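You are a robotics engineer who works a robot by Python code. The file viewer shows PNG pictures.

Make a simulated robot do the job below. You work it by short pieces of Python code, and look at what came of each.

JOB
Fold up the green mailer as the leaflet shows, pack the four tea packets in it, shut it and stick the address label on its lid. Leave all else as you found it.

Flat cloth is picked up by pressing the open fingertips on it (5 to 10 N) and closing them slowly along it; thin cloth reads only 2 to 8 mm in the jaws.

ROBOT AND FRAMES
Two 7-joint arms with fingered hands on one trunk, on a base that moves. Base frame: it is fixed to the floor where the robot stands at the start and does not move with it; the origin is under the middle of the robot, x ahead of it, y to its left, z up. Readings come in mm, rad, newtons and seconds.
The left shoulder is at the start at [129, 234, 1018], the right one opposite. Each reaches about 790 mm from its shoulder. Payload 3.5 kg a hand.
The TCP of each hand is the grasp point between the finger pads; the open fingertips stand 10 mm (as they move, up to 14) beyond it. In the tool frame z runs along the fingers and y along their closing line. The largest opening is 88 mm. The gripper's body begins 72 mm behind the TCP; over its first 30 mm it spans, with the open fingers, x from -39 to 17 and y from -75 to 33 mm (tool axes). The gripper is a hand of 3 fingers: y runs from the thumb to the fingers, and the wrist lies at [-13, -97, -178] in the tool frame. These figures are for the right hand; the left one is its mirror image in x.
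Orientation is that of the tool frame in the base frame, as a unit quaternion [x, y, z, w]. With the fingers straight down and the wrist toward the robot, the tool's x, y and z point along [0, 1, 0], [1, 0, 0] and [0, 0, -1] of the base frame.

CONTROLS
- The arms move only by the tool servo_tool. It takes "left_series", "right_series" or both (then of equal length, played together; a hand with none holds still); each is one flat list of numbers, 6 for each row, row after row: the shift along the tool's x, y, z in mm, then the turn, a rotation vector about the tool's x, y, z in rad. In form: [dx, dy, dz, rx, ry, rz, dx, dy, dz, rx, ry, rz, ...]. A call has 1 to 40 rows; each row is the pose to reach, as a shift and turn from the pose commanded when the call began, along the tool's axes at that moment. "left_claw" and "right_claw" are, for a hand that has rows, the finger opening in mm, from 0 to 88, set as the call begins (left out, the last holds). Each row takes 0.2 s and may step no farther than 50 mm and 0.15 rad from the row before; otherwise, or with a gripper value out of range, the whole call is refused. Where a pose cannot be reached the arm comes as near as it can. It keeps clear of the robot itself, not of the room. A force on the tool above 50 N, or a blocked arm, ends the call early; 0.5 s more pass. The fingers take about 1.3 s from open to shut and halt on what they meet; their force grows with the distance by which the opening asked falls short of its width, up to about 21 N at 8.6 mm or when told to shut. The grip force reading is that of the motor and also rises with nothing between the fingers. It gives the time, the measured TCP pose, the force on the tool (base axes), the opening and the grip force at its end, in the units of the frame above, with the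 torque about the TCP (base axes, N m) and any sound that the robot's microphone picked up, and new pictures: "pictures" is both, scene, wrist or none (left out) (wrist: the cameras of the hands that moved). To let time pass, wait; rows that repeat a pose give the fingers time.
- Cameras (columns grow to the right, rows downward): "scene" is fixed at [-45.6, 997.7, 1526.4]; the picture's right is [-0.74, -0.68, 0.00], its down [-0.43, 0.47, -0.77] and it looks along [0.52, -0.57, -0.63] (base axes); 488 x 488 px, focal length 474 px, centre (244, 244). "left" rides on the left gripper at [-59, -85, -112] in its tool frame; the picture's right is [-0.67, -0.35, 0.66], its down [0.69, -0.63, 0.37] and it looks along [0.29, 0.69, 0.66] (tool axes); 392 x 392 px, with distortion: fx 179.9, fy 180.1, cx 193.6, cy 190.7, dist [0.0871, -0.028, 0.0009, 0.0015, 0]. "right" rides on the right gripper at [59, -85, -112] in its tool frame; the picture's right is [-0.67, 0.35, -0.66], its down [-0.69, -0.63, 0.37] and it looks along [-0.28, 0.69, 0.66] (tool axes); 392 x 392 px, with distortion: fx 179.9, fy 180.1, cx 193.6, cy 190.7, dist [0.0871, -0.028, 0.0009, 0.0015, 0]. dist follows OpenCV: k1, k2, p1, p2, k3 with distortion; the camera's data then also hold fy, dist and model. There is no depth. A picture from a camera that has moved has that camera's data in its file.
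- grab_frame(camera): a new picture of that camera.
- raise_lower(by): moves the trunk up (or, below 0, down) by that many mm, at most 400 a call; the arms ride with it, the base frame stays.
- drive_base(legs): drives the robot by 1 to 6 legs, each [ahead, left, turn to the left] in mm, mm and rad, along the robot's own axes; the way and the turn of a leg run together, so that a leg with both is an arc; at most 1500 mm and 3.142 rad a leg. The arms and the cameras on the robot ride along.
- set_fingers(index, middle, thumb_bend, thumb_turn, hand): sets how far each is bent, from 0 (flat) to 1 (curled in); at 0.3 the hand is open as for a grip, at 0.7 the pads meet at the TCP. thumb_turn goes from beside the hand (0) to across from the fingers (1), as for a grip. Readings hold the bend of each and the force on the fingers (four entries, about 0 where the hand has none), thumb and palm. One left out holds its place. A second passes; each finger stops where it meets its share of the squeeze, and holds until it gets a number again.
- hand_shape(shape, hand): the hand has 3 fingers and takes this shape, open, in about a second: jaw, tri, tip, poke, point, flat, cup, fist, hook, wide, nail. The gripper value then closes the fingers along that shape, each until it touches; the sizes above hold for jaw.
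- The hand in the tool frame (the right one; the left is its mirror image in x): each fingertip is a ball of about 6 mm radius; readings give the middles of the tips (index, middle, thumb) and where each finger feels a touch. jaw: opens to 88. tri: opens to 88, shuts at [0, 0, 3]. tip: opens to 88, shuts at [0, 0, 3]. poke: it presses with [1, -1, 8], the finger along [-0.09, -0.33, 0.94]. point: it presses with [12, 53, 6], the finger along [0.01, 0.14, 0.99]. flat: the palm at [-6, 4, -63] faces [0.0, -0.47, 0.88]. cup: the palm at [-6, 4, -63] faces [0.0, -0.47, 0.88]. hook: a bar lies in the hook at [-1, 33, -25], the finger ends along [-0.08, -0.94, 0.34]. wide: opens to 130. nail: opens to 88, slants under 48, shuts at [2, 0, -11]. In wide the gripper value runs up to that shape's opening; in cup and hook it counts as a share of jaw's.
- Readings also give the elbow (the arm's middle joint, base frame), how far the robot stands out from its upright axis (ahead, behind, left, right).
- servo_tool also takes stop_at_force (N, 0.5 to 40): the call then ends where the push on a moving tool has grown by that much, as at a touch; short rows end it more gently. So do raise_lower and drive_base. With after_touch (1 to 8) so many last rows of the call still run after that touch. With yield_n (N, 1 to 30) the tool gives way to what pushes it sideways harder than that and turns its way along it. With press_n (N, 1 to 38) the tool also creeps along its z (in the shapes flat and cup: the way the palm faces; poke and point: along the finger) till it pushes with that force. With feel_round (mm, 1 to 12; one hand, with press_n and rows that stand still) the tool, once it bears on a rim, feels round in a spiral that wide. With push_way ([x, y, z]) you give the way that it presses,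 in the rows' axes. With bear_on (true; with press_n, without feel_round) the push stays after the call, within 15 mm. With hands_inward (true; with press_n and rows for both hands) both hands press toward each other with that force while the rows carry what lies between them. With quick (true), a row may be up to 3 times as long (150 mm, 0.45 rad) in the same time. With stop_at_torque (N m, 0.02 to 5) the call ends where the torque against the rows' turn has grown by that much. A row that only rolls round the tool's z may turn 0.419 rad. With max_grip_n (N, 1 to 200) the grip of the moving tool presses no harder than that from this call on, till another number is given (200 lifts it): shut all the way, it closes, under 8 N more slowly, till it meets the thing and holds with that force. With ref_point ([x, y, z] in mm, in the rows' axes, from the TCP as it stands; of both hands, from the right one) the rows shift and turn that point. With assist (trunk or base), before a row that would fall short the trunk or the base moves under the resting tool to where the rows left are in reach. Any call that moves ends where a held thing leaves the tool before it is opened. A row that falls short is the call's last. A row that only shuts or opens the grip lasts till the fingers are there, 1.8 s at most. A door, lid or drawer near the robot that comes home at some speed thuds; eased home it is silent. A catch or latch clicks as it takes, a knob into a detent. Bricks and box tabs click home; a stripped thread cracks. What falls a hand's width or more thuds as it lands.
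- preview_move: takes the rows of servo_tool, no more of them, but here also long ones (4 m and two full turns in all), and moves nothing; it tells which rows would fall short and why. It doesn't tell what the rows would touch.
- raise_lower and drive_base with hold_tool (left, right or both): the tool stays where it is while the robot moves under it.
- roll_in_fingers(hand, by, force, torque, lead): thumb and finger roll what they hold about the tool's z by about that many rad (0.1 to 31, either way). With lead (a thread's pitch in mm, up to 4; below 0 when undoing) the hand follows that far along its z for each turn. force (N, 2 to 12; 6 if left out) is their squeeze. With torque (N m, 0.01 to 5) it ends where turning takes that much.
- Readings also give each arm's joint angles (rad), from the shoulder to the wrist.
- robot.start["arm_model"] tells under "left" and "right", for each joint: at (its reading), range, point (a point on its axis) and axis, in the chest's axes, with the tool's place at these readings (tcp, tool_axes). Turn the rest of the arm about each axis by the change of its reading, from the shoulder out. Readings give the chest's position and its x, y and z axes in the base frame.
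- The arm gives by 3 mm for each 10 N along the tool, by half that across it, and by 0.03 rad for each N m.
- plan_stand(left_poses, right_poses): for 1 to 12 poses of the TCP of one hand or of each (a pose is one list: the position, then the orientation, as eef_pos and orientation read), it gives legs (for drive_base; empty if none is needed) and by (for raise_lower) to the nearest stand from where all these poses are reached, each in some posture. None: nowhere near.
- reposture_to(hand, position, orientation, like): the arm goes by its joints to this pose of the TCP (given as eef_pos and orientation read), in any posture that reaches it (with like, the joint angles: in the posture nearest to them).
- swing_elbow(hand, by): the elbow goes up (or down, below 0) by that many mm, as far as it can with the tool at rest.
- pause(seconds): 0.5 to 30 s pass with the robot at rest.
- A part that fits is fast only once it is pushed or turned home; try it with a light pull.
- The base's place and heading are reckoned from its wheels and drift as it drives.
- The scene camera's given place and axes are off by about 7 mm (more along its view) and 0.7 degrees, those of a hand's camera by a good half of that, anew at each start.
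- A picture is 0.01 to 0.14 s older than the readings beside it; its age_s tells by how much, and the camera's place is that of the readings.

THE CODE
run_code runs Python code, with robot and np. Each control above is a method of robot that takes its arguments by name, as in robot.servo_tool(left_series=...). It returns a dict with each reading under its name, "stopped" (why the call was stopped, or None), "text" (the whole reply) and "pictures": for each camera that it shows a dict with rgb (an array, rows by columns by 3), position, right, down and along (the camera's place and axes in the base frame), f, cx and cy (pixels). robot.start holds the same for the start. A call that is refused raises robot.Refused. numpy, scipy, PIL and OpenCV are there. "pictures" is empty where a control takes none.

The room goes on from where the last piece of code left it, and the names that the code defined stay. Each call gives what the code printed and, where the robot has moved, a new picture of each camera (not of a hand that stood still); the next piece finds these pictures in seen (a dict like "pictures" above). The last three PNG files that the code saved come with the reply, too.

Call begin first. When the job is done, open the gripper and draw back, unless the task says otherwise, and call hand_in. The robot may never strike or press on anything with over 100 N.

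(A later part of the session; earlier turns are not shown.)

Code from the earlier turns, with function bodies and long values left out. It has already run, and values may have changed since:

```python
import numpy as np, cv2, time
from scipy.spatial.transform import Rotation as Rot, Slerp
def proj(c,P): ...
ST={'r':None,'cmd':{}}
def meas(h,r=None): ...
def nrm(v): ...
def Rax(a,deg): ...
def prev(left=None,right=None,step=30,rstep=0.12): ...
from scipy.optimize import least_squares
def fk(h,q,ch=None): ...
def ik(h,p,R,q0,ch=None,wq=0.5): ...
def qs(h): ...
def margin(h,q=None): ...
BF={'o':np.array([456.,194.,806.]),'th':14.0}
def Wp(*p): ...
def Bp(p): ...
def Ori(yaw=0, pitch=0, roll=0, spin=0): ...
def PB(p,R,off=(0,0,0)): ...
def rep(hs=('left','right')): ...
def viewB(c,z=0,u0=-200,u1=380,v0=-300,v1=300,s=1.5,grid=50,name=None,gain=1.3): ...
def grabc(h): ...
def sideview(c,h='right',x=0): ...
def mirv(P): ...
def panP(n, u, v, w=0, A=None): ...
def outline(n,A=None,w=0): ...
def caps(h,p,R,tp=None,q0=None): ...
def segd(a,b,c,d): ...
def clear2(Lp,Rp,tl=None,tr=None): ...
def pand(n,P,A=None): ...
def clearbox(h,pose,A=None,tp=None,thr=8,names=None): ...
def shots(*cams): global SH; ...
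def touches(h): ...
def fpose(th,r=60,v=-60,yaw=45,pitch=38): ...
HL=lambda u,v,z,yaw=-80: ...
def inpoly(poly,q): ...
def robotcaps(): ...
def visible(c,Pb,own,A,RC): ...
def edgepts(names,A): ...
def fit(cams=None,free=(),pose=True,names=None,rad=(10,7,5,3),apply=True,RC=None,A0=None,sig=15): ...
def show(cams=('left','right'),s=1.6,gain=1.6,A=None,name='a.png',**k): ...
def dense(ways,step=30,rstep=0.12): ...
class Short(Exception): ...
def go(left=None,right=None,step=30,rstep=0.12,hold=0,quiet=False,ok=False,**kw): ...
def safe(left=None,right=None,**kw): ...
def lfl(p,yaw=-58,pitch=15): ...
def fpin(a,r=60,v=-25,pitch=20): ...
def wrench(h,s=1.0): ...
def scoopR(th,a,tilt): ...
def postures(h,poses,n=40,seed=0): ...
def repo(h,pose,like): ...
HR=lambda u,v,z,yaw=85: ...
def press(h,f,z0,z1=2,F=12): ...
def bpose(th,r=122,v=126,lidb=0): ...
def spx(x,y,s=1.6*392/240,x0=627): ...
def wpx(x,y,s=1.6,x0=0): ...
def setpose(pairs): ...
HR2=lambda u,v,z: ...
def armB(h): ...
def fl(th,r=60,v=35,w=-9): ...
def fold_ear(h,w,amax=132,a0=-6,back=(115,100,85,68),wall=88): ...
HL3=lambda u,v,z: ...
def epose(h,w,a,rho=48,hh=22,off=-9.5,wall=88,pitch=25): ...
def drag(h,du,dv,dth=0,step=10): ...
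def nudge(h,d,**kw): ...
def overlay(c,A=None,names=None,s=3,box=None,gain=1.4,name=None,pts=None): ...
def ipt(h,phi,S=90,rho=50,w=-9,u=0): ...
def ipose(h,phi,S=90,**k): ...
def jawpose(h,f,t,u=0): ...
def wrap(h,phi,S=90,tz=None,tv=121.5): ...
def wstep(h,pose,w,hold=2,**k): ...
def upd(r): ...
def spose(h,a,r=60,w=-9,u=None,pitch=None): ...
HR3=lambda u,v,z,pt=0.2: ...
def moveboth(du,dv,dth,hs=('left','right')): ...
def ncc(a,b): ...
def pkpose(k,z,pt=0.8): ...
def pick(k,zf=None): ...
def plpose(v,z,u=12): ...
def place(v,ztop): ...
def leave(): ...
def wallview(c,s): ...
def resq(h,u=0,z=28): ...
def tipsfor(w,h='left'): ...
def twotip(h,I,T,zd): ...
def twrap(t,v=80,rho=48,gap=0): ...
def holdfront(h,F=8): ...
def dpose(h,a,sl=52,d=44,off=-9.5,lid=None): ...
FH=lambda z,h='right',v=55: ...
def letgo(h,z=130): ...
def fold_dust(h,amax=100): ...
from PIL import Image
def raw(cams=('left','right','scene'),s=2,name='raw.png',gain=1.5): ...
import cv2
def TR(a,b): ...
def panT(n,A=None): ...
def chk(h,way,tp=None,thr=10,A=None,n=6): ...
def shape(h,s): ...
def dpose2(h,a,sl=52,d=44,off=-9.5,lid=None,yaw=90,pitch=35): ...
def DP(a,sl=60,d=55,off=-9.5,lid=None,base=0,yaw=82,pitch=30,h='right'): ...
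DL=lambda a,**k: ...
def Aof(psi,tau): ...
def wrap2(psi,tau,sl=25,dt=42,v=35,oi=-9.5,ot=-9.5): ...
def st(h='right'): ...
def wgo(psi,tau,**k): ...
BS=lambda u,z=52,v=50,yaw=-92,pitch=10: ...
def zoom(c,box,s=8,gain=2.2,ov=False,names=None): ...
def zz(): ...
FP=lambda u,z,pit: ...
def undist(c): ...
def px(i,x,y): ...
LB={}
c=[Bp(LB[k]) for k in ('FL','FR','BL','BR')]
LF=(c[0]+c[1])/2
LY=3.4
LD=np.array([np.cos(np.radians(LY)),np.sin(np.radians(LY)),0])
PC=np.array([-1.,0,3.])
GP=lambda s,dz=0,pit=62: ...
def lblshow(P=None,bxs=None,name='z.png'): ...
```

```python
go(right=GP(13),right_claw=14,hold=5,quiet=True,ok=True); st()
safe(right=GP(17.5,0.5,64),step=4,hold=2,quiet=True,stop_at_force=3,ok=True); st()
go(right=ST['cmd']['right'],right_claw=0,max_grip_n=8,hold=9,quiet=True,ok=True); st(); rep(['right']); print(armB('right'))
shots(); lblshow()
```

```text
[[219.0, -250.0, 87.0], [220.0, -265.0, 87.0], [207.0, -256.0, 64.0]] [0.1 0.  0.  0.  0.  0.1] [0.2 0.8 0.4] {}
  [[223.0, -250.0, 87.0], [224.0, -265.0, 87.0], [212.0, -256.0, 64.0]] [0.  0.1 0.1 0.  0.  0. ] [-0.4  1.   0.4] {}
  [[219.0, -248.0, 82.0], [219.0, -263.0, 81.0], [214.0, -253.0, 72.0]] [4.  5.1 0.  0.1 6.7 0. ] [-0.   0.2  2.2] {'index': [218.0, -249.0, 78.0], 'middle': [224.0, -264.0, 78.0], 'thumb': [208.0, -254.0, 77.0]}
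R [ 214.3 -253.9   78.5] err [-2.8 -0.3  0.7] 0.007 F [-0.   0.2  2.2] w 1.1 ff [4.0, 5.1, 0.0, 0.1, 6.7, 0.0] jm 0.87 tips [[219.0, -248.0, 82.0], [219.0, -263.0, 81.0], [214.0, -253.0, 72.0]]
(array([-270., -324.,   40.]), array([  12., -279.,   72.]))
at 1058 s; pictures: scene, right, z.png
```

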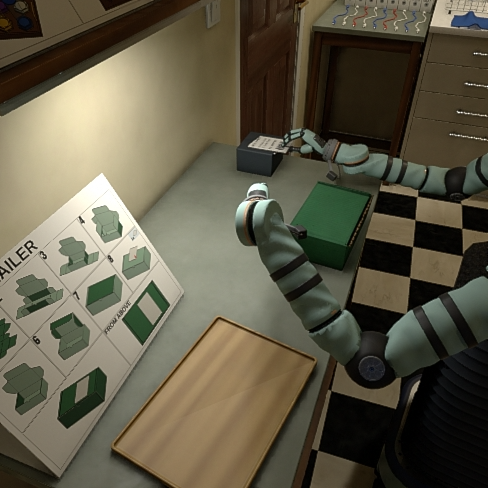

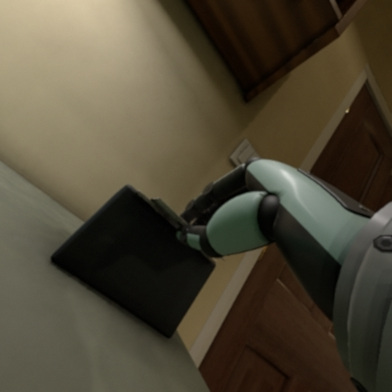

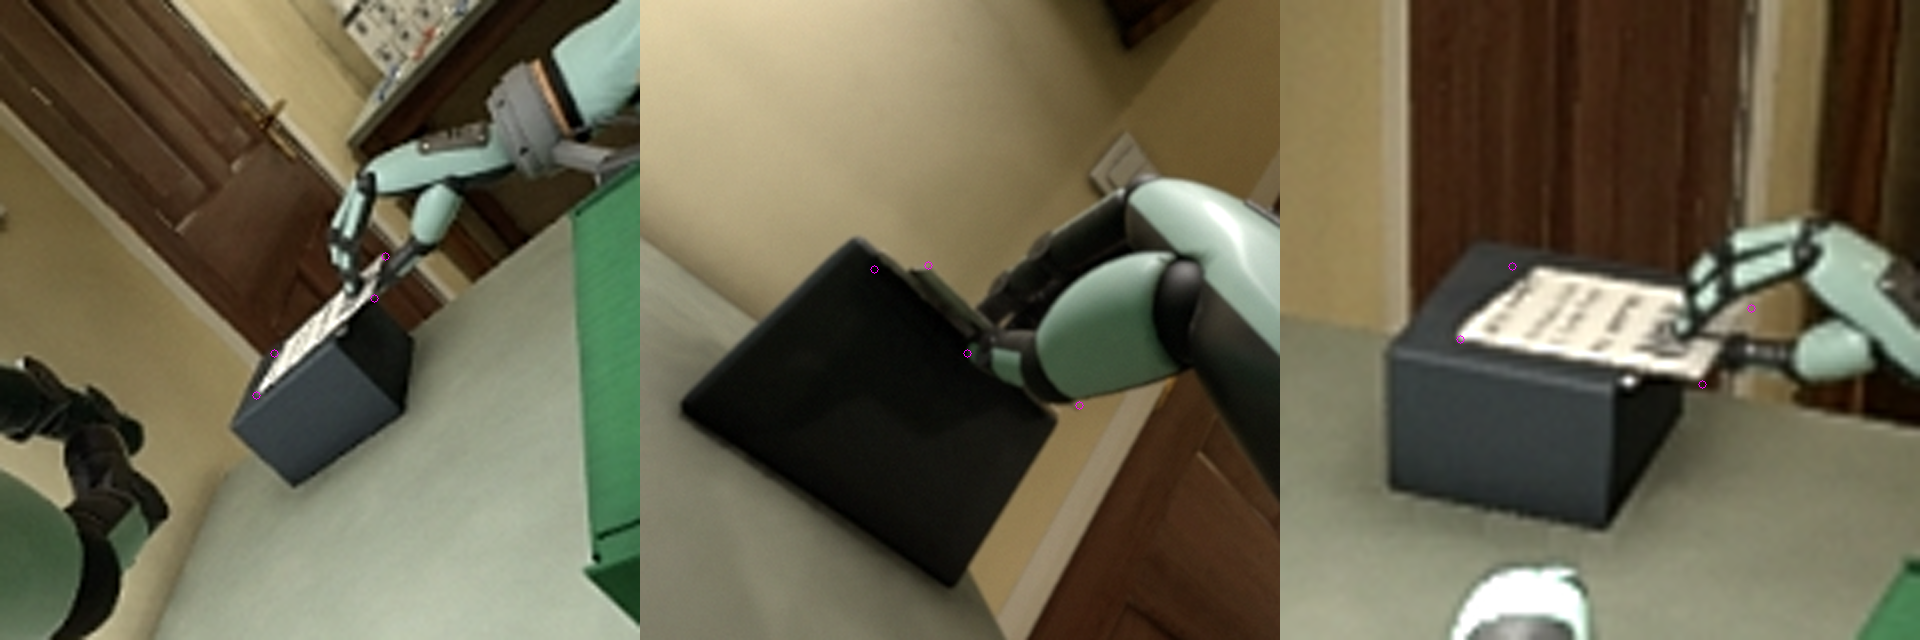

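```python
for s,dz,pit in ((17,6,64),(16,14,66),(14,26,69)):
    safe(right=GP(s,dz,pit),step=4,rstep=.03,hold=1,quiet=True,ok=True); st()
print(armB('right')); shots(); lblshow()
```

```text
[[220.0, -248.0, 85.0], [220.0, -262.0, 85.0], [214.0, -252.0, 76.0]] [3.7 3.8 0.1 0.1 6.8 0. ] [ 0.4 -0.8  1. ] {'index': [219.0, -248.0, 80.0], 'middle': [222.0, -262.0, 81.0], 'thumb': [210.0, -254.0, 81.0]}
  [[220.0, -249.0, 92.0], [220.0, -263.0, 92.0], [215.0, -255.0, 82.0]] [3.2 3.  0.  0.1 6.  0.1] [-0.3  0.1  0.6] {'index': [219.0, -250.0, 88.0], 'middle': [219.0, -264.0, 88.0], 'thumb': [216.0, -255.0, 87.0]}
  [[218.0, -249.0, 106.0], [218.0, -263.0, 105.0], [214.0, -255.0, 96.0]] [3.1 2.7 0.  0.  5.7 0.1] [-0.1  0.6  0.7] {'index': [217.0, -249.0, 102.0], 'middle': [218.0, -263.0, 100.0], 'thumb': [215.0, -254.0, 101.0]}
(array([-271., -291.,   25.]), array([  11., -278.,   78.]))
at 1061 s; pictures: scene, right, z.png
```

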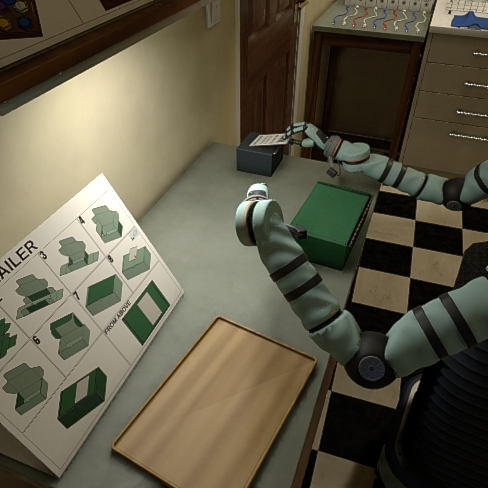

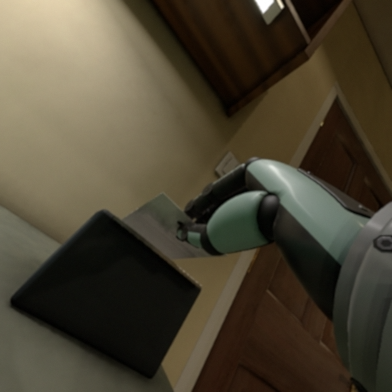

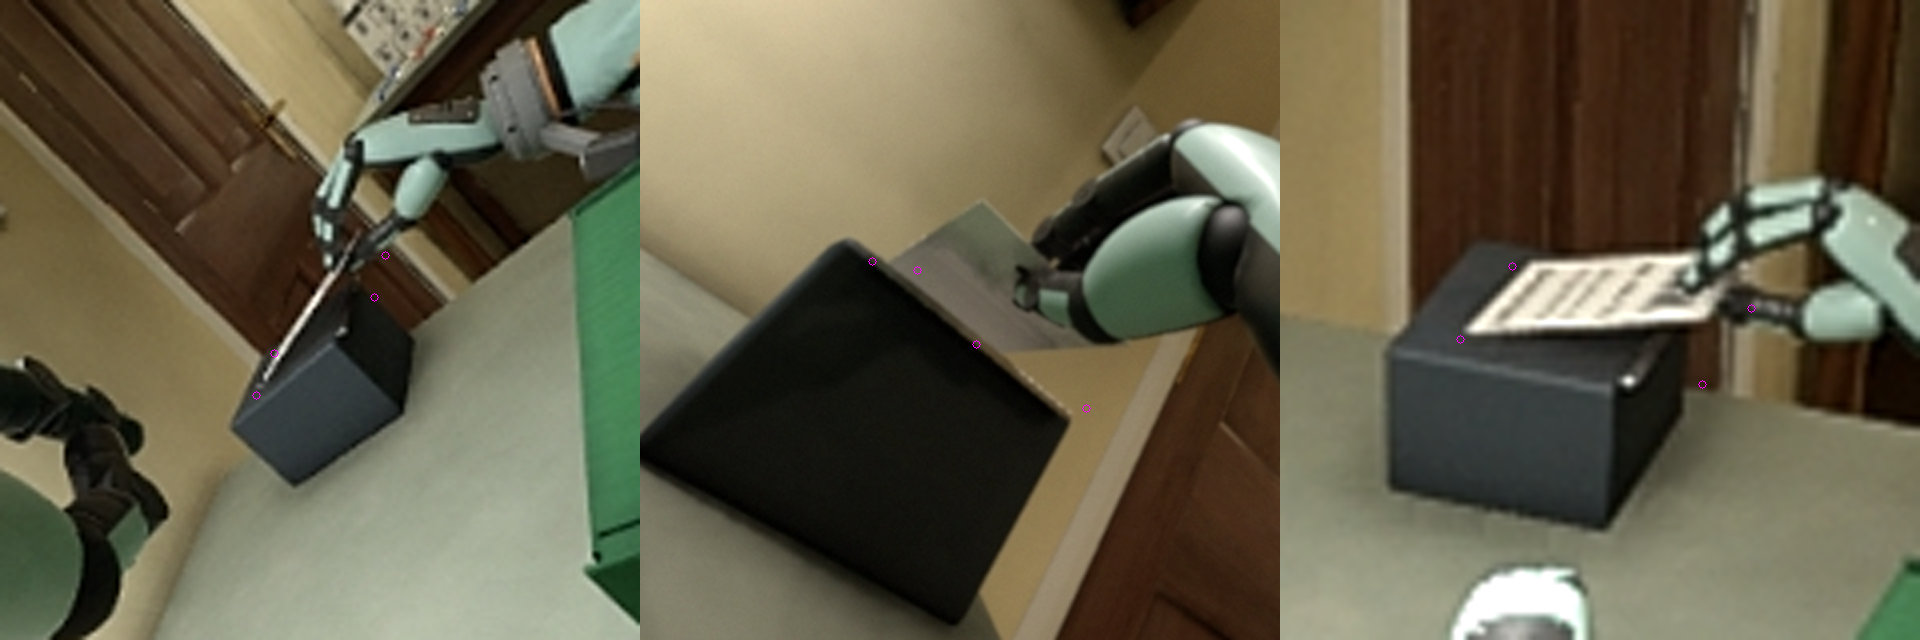

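```python
for s,dz,pit in ((12,45,71),(8,70,74),(0,100,76)):
    safe(right=GP(s,dz,pit),step=6,rstep=.03,hold=1,quiet=True,ok=True,max_grip_n=11); st()
print(armB('right')); shots(); lblshow(); raw(('right','left'),2.4,gain=1.3)
```

```text
[[213.0, -250.0, 123.0], [214.0, -264.0, 123.0], [211.0, -257.0, 116.0]] [5.1 4.4 0.  0.  9.4 0. ] [ 0.  -0.6  0.9] {'index': [212.0, -250.0, 119.0], 'middle': [213.0, -263.0, 119.0], 'thumb': [211.0, -256.0, 119.0]}
  [[210.0, -249.0, 148.0], [212.0, -263.0, 147.0], [209.0, -256.0, 141.0]] [5.2 4.1 0.  0.1 9.3 0. ] [-0.2 -0.5 -0.3] {'index': [210.0, -249.0, 145.0], 'middle': [210.0, -263.0, 144.0], 'thumb': [209.0, -255.0, 144.0]}
  [[201.0, -252.0, 180.0], [202.0, -268.0, 179.0], [200.0, -258.0, 172.0]] [5.5 4.1 0.  0.  9.6 0. ] [-0.9 -0.1 -0.2] {'index': [201.0, -252.0, 176.0], 'middle': [200.0, -267.0, 175.0], 'thumb': [200.0, -258.0, 176.0]}
(array([-269., -322.,   39.]), array([   1., -280.,  127.]))
at 1065 s; pictures: scene, right, z.png, raw.png
```

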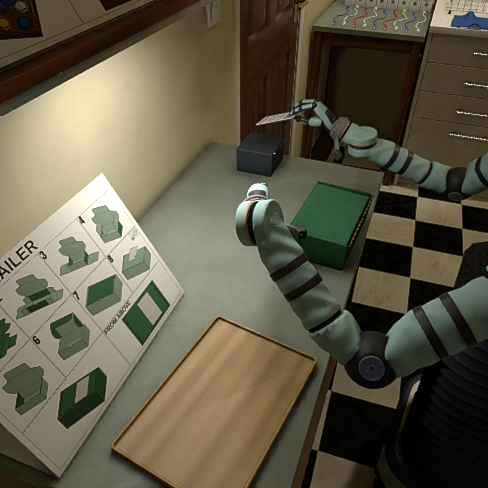

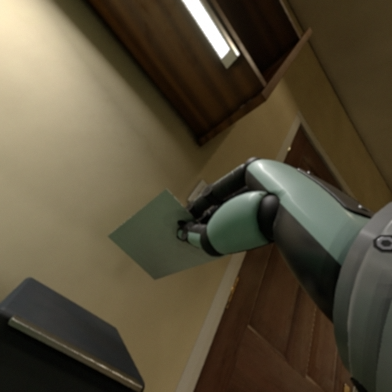

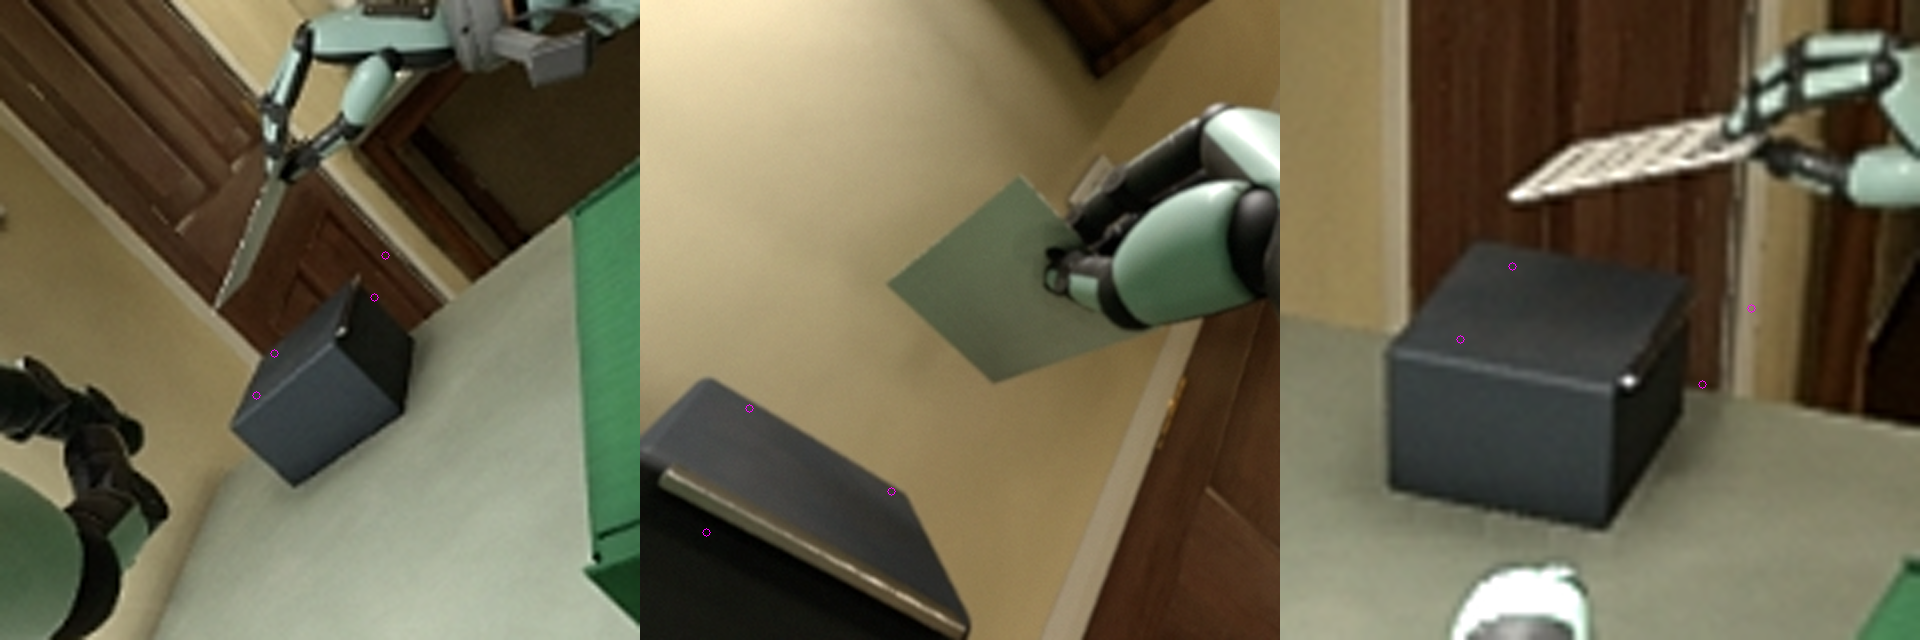

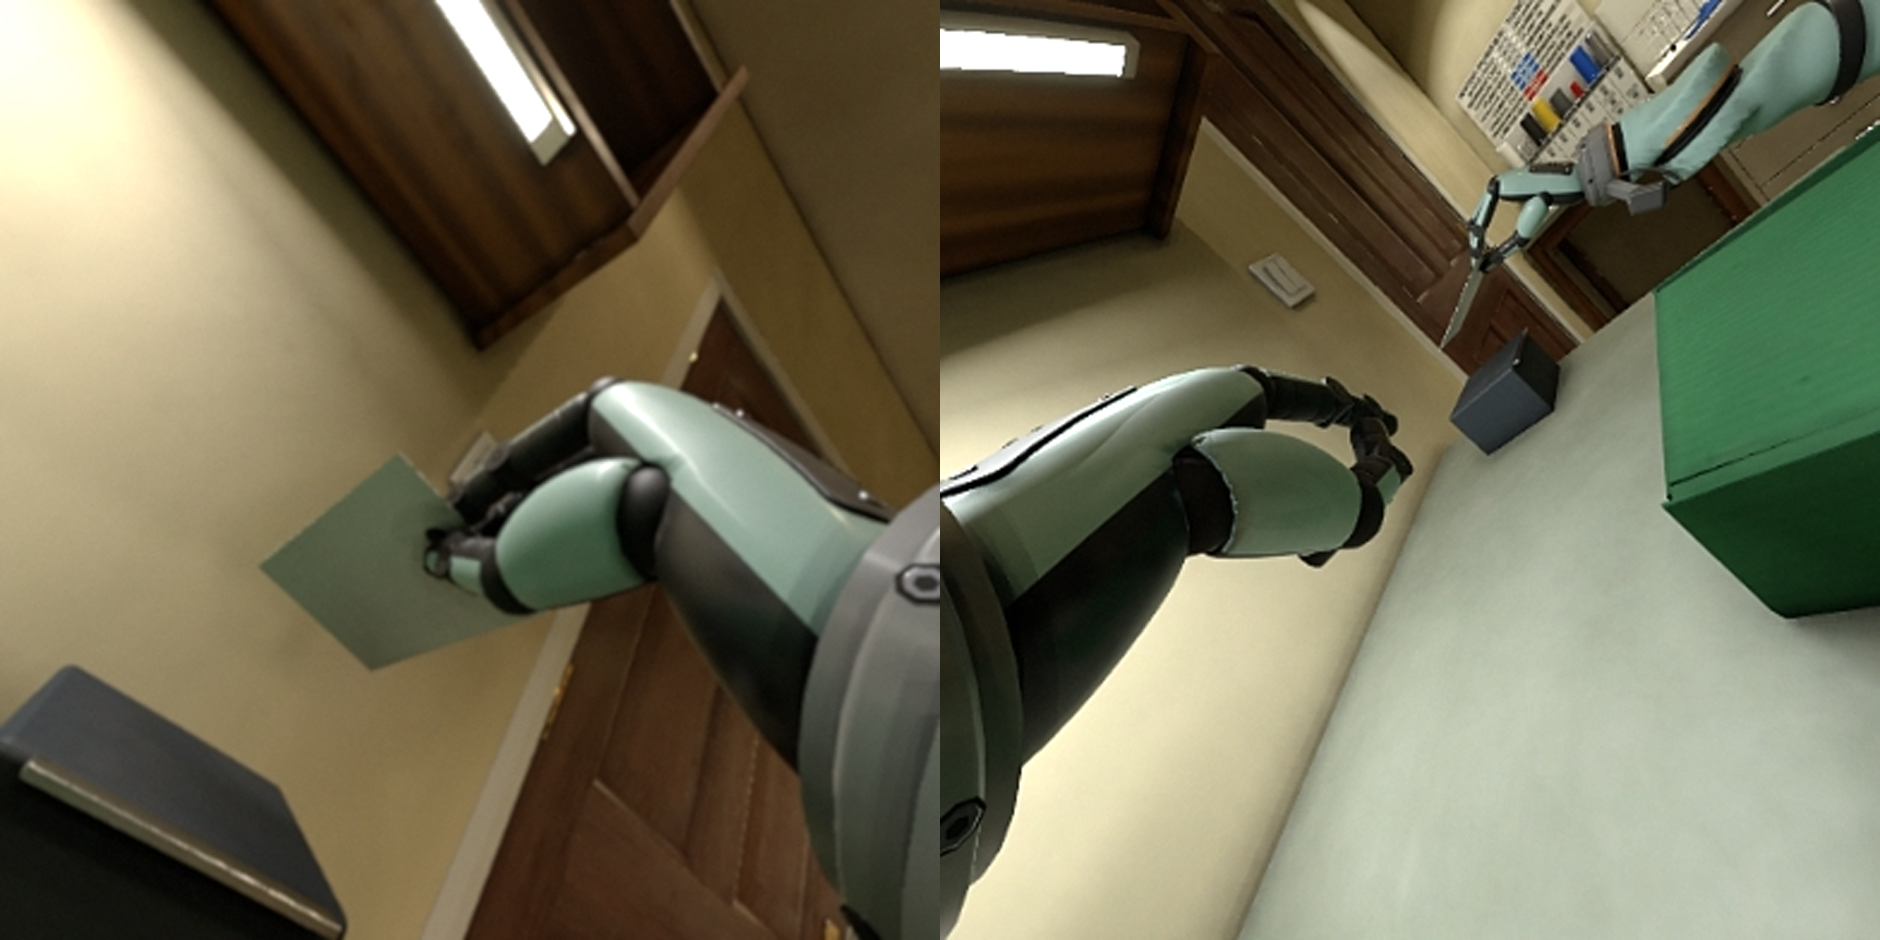

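```python
LW,LL=76.3,116.5
LC=np.array([[0,LW/2,0],[0,-LW/2,0],[LL,-LW/2,0],[LL,LW/2,0.]])  # FL FR BR BL
def lfit(obs,edge=None,x0=None):
    p,R=meas('right'); T0=np.array([[0,1,0],[0,0,1],[1,0,0.]])  # label axes in tool
    def pose(x): return p+R@x[:3], R@Rot.from_rotvec(x[3:]).as_matrix()@T0
    def res(x):
        o,M=pose(x); r=[]
        for c,i,uv,w in obs: r+=list((proj(c,o+M@LC[i])[0]-uv)*w)
        if edge:
            c,i,j,uv=edge; a,b=proj(c,o+LC[[i,j]]@M.T); d=nrm(np.r_[b-a,0])[:2]; q=np.array(uv)-a; r.append(d[0]*q[1]-d[1]*q[0])
        tp=np.array(ST['r']['right_fingertips']); pc=p+R@((tp[0]+tp[1])/4+tp[2]/2); r.append(0.7*(pc-o)@M[:,2])
        return np.array(r)
    s=least_squares(res,np.array([0,0,-12,0,0,0.]) if x0 is None else x0); o,M=pose(s.x)
    print('x',s.x[:3].round(1),np.degrees(s.x[3:]).round(1),'res',res(s.x).round(1)); return s.x,o,M
f=lambda x,y:np.array([(x+.5)/2.4-.5,(y+.5)/2.4-.5])
R_=SH['right']
LX,o,M=lfit([(R_,0,f(400,454),1),(R_,3,f(260,566),1),(R_,2,f(371,670),1),(SH['left'],3,f(1441-940,348),.6)],(R_,1,2,f(528,616)))
P=o+LC@M.T; print(Bp(P).round(1)); lblshow(P)
```

```text
x [ 0.3  1.7 -9.4] [ 5.8 -2.7  6. ] res [ 0.1 -0.4 -0.2  0.3  0.3 -0.3 -1.   1.6  0.5 -0. ]
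[[ 189.9 -218.9  183.2]
 [ 188.7 -294.9  176.7]
 [ 298.1 -293.3  136.9]
 [ 299.3 -217.3  143.4]]
at 1065 s; pictures: z.png
```

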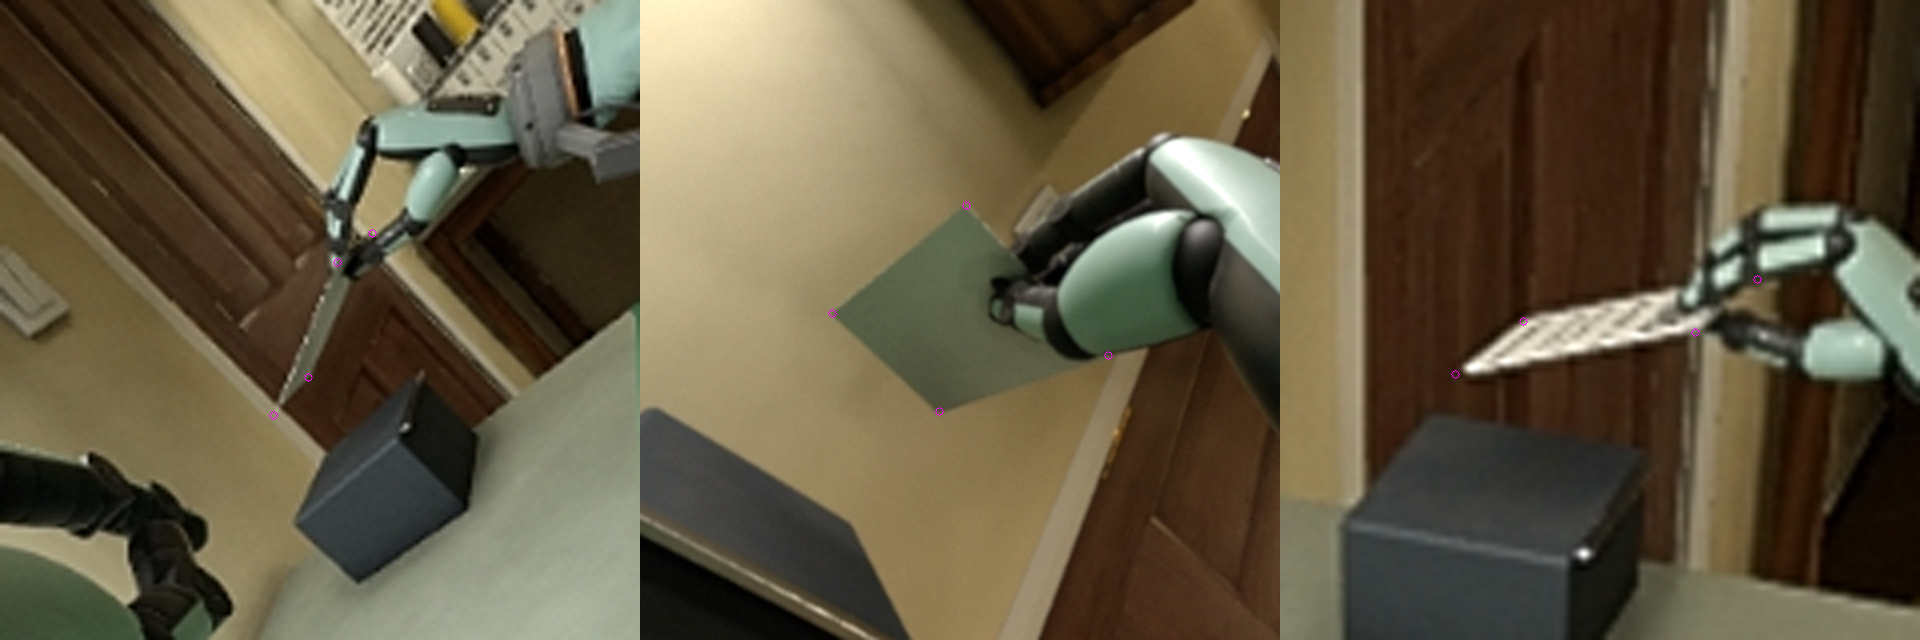

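```python
T0=np.array([[0,1,0],[0,0,1],[1,0,0.]])
def LP(uf=60.5,v=-19,zf=80,slope=14,yaw=0,roll=0):
    # hand pose that puts the middle of the label's far edge at (uf,v,zf)
    Ml=Rax([0,0,1],yaw)@Rax([0,1,0],slope)@Rax([1,0,0],roll)
    Mt=Rot.from_rotvec(LX[3:]).as_matrix()@T0
    return PB((uf,v,zf),Ml@Mt.T,LX[:3]+Mt@np.array([LL,0,0]))
def labelB():
    p,R=meas('right'); Mt=Rot.from_rotvec(LX[3:]).as_matrix()@T0
    return Bp(p+(LX[:3]+LC@Mt.T)@R.T)
w=[LP(220,-215,160,20),LP(120,-110,160,20),LP(60.5,-19,130,20),LP(60.5,-19,105,16)]
d=chk('right',w,thr=20); print(prev(right=w+[LP(slope=13)]))
for sl in (10,13,16):
    ps=LP(slope=sl); q,e1,e2=ik('right',*ps,qs('right')); print(sl,Bp(ps[0]).round(),clearbox('right',ps,thr=15),margin('right',q).min().round(2),Bp(np.array(fk('right',q)[2]))[[3,5]].round().tolist())
```

```text
right box {} jm 0.20 ik 0.0 n 21
every row is in reach
right fingertips at the last pose, as now bent (base frame): [[389.0, 158.0, 905.0], [395.0, 143.0, 906.0], [390.0, 151.0, 898.0]]
10 [-45. -19.  98.] [('thenar', 'F', 5), ('thumb', 'F', 2), ('thumb', 'lid', 9), ('thumb', 'tuck', 11)] 0.5 [[-418.0, -261.0, -31.0], [-228.0, -51.0, 17.0]]
13 [-44. -19. 103.] [('thenar', 'F', 8), ('thumb', 'F', 9)] 0.45 [[-427.0, -250.0, -34.0], [-231.0, -51.0, 32.0]]
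16 [-42. -19. 109.] [('thenar', 'F', 13)] 0.4 [[-434.0, -239.0, -35.0], [-233.0, -51.0, 47.0]]
at 1065 s; pictures: scene
```

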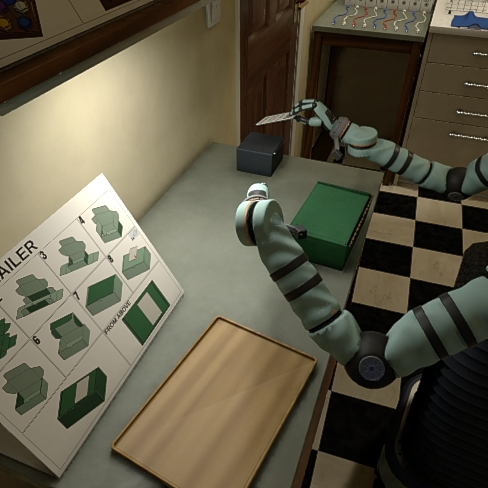

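```python
safe(right=w,step=15,rstep=.06,hold=2,quiet=True); st(); print(armB('right'))
wl=PB((60,120,200),Ori(-88,8)); chk('left',wl,thr=20); safe(left=wl,step=20,hold=2,quiet=True)
shots(); fit(free=[],names=['base','SL','SR','F','B','TL','TR'],rad=(7,5,3,3)); print(BF)
print(labelB().round(1)); lblshow(Wp(labelB())); show(('left','right','scene'),s=1.6,names=['base','SL','SR','F','B','lid'])
```

```text
[[-40.0, -15.0, 138.0], [-40.0, -29.0, 139.0], [-42.0, -21.0, 131.0]] [ 5.2  5.   0.   0.  10.2  0. ] [-0.4 -0.4 -0.5] {'index': [-42.0, -13.0, 135.0], 'middle': [-42.0, -29.0, 135.0], 'thumb': [-42.0, -21.0, 135.0]}
(array([-379., -283.,  -21.]), array([-238.,  -52.,   75.]))
left box {} jm 0.58 ik 0.0 n 7
fit d [ 4.5  0.1 -0.2] {} n 199 med 0.31
{'o': array([429.195, 186.538, 800.   ]), 'th': np.float64(17.983942440320213)}
[[-57.4  19.1 138.5]
 [-57.  -57.2 138.7]
 [ 54.8 -56.8 106. ]
 [ 54.4  19.5 105.8]]
at 1074 s; pictures: scene, right, left, z.png, a.png
```

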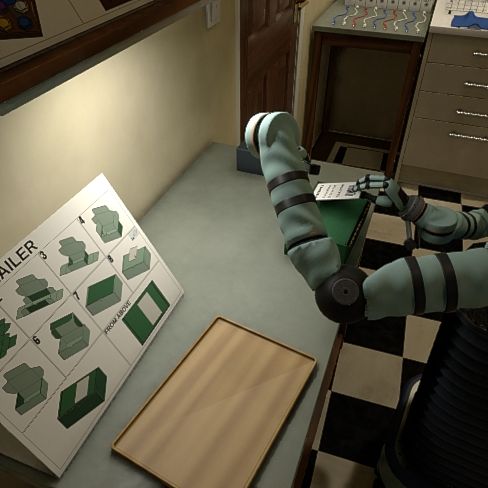

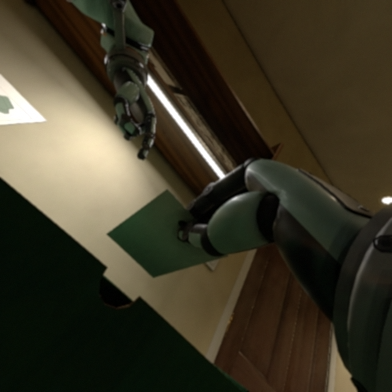

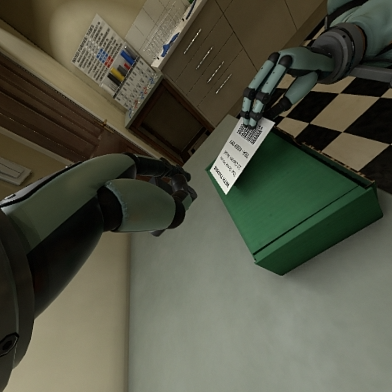

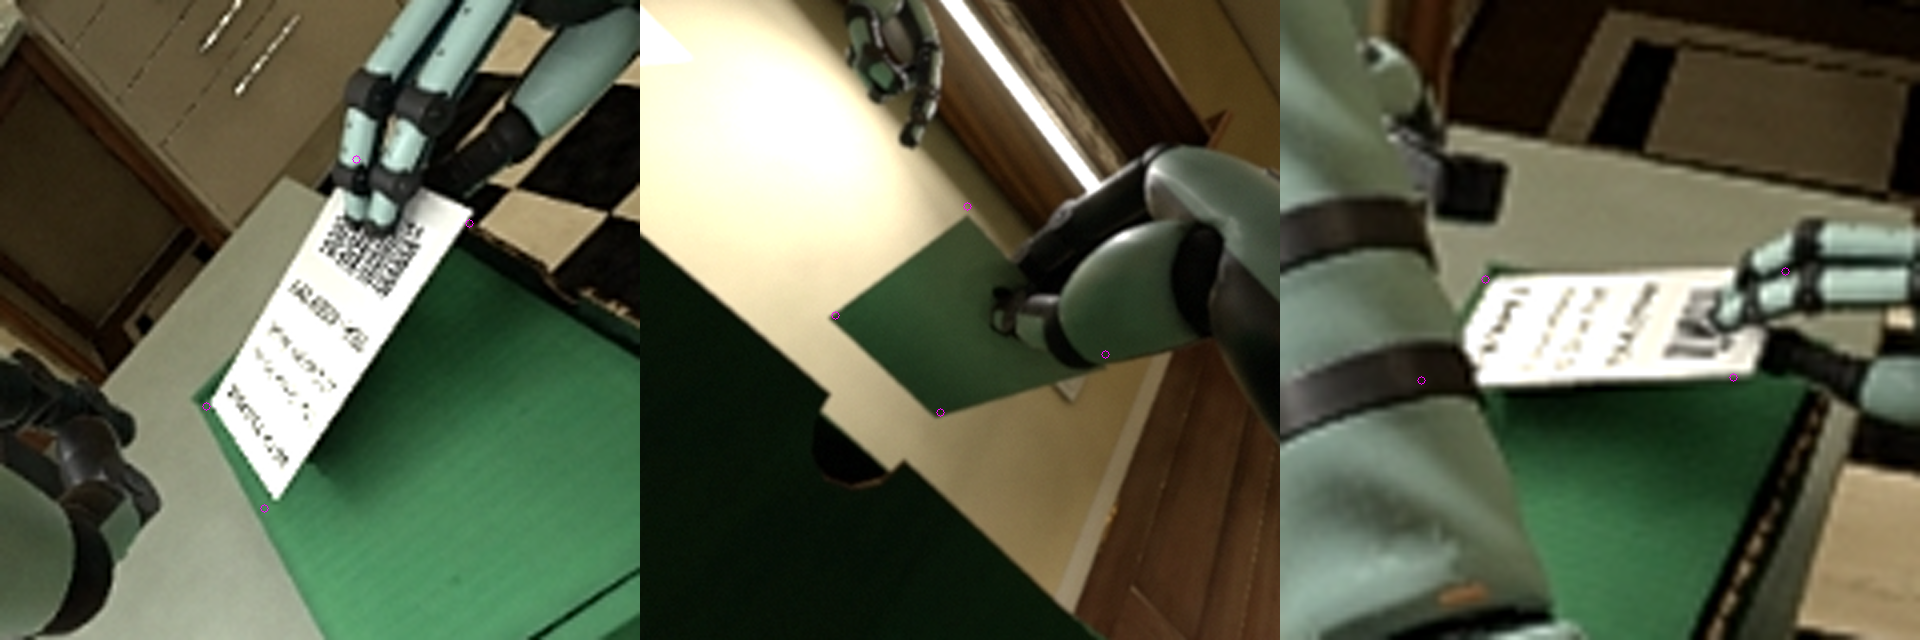

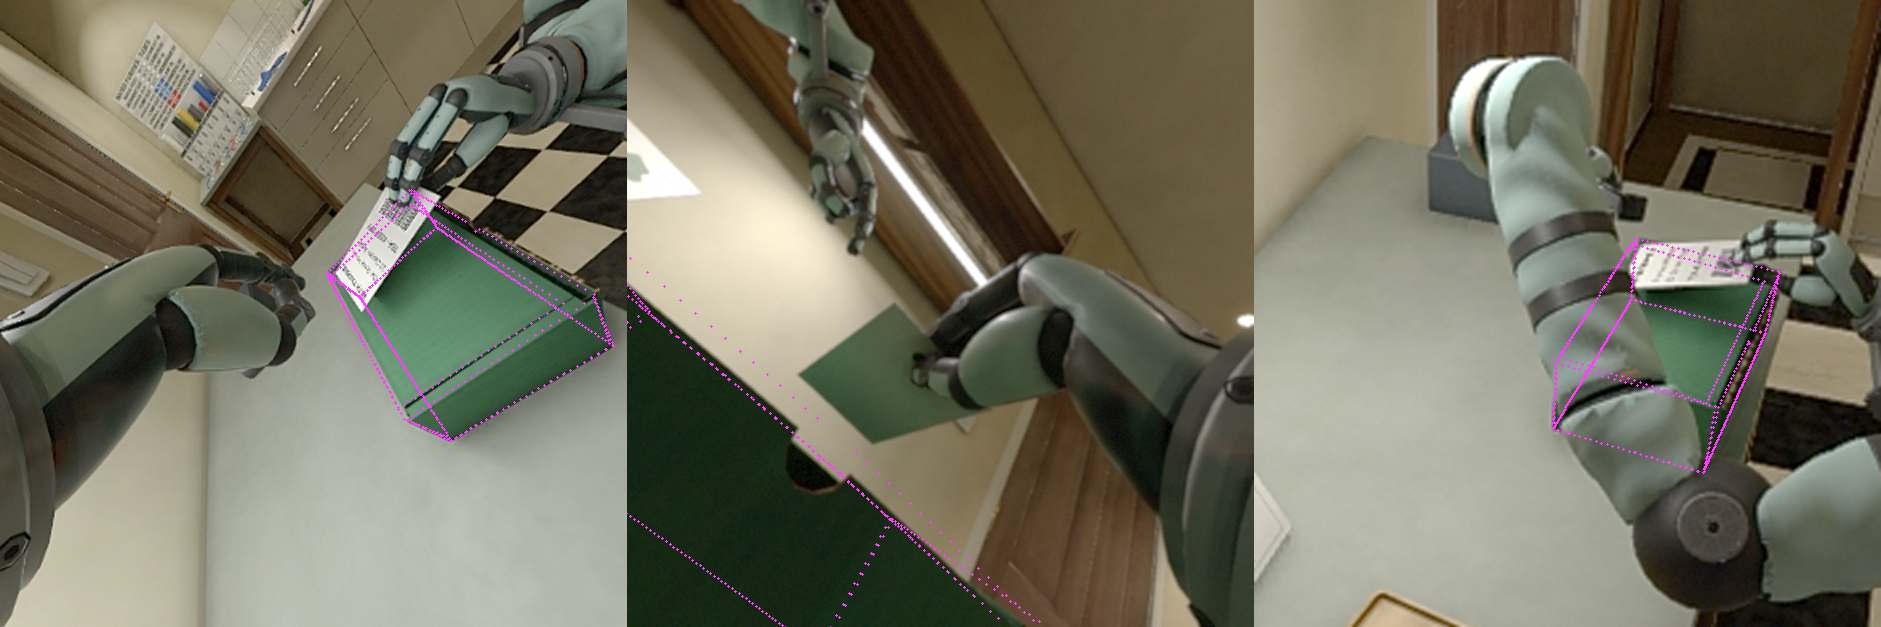

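```python
P=Wp(labelB()); ul=proj(SH['left'],P); ur=proj(SH['right'],P)
oL=[(SH['left'],0,ul[0]+np.array([3,-13])/4,1),(SH['left'],3,ul[3]+np.array([12,-10])/4,1),(SH['left'],2,ul[2]+np.array([4,-2])/4,1)]
oR=[(SH['right'],0,ur[0]+np.array([0,9])/2.286,1),(SH['right'],3,ur[3]+np.array([-5,3])/2.286,1),(SH['right'],2,ur[2]+np.array([-3,5])/2.286,1)]
for ob in (oL,oR,oL+oR):
    x,o,M=lfit(ob,x0=LX); print(Bp(o+LC@M.T).round(1).tolist())
Image.fromarray(viewB(SH['left'],78,-100,100,-140,140,s=4,grid=20)).save('z.png')
```

```text
x [ -4.3   1.  -12.3] [ 6.9 -1.   4.4] res [-0.1 -0.3 -0.1  0.6 -0.  -0.4  0.2]
[[-61.3, 14.2, 137.9], [-58.3, -62.1, 139.7], [52.7, -58.6, 104.7], [49.8, 17.6, 102.9]]
x [-1.9  0.3 -7.3] [ 6.2 -1.7  5.7] res [ 0.1 -0.2  0.4  0.6 -0.5 -0.4  0.3]
[[-56.1, 16.8, 136.9], [-54.4, -59.5, 137.2], [57.2, -57.1, 103.6], [55.4, 19.2, 103.3]]
x [ -1.9  -0.5 -11. ] [ 6.3 -1.4  4.9] res [ 0.8  1.9 -0.3  2.   0.2  0.6  2.  -0.9  0.4  0.7  0.6 -0.4  1.2]
[[-60.2, 16.5, 136.3], [-57.9, -59.8, 137.5], [53.6, -57.0, 103.8], [51.3, 19.2, 102.5]]
at 1074 s; pictures: z.png
```

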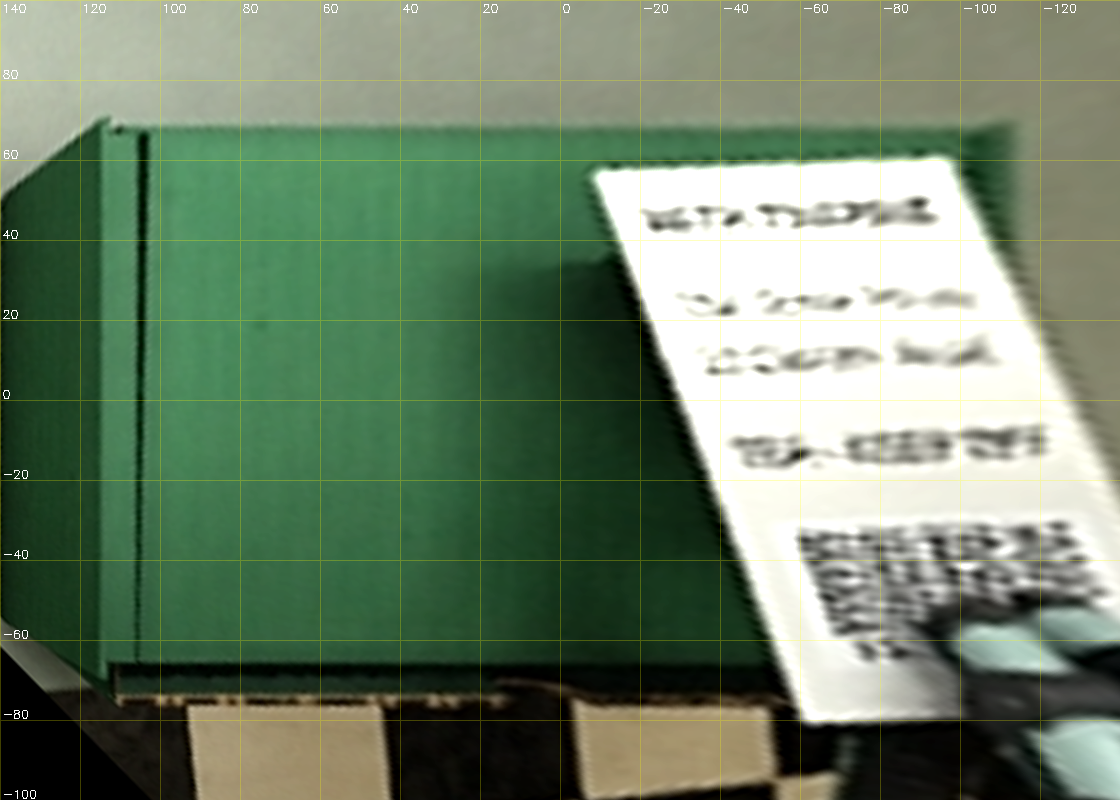

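```python
LX,o,M=lfit(oL+[(c,i,uv,.5) for c,i,uv,w_ in oR],x0=LX)
safe(right=LP(58,-19,85,13),step=6,rstep=.03,hold=2,quiet=True,stop_at_force=3,ok=True); st(); print(labelB().round(1).tolist())
shots()
def lidview(z=80): 
    Image.fromarray(viewB(SH['left'],z,-100,100,-140,140,s=4,grid=20)).save('z2.png')
lidview(84); lblshow(Wp(labelB()))
```

```text
x [ -2.7   0.6 -11.7] [ 6.8 -1.3  4.6] res [ 0.4  0.8 -0.1  1.4  0.1  0.1  1.9 -0.7  0.5  0.4  0.7 -0.2  0.4]
  [[-42.0, -13.0, 113.0], [-42.0, -26.0, 113.0], [-44.0, -18.0, 105.0]] [4.9 5.  0.  0.1 9.9 0. ] [-0.3  0.1 -0.1] {'index': [-44.0, -12.0, 110.0], 'middle': [-43.0, -25.0, 109.0], 'thumb': [-44.0, -19.0, 108.0]}
[[-57.2, 18.0, 111.5], [-57.0, -58.3, 111.4], [56.4, -58.0, 84.6], [56.2, 18.3, 84.8]]
at 1075 s; pictures: scene, right, z2.png, z.png
```

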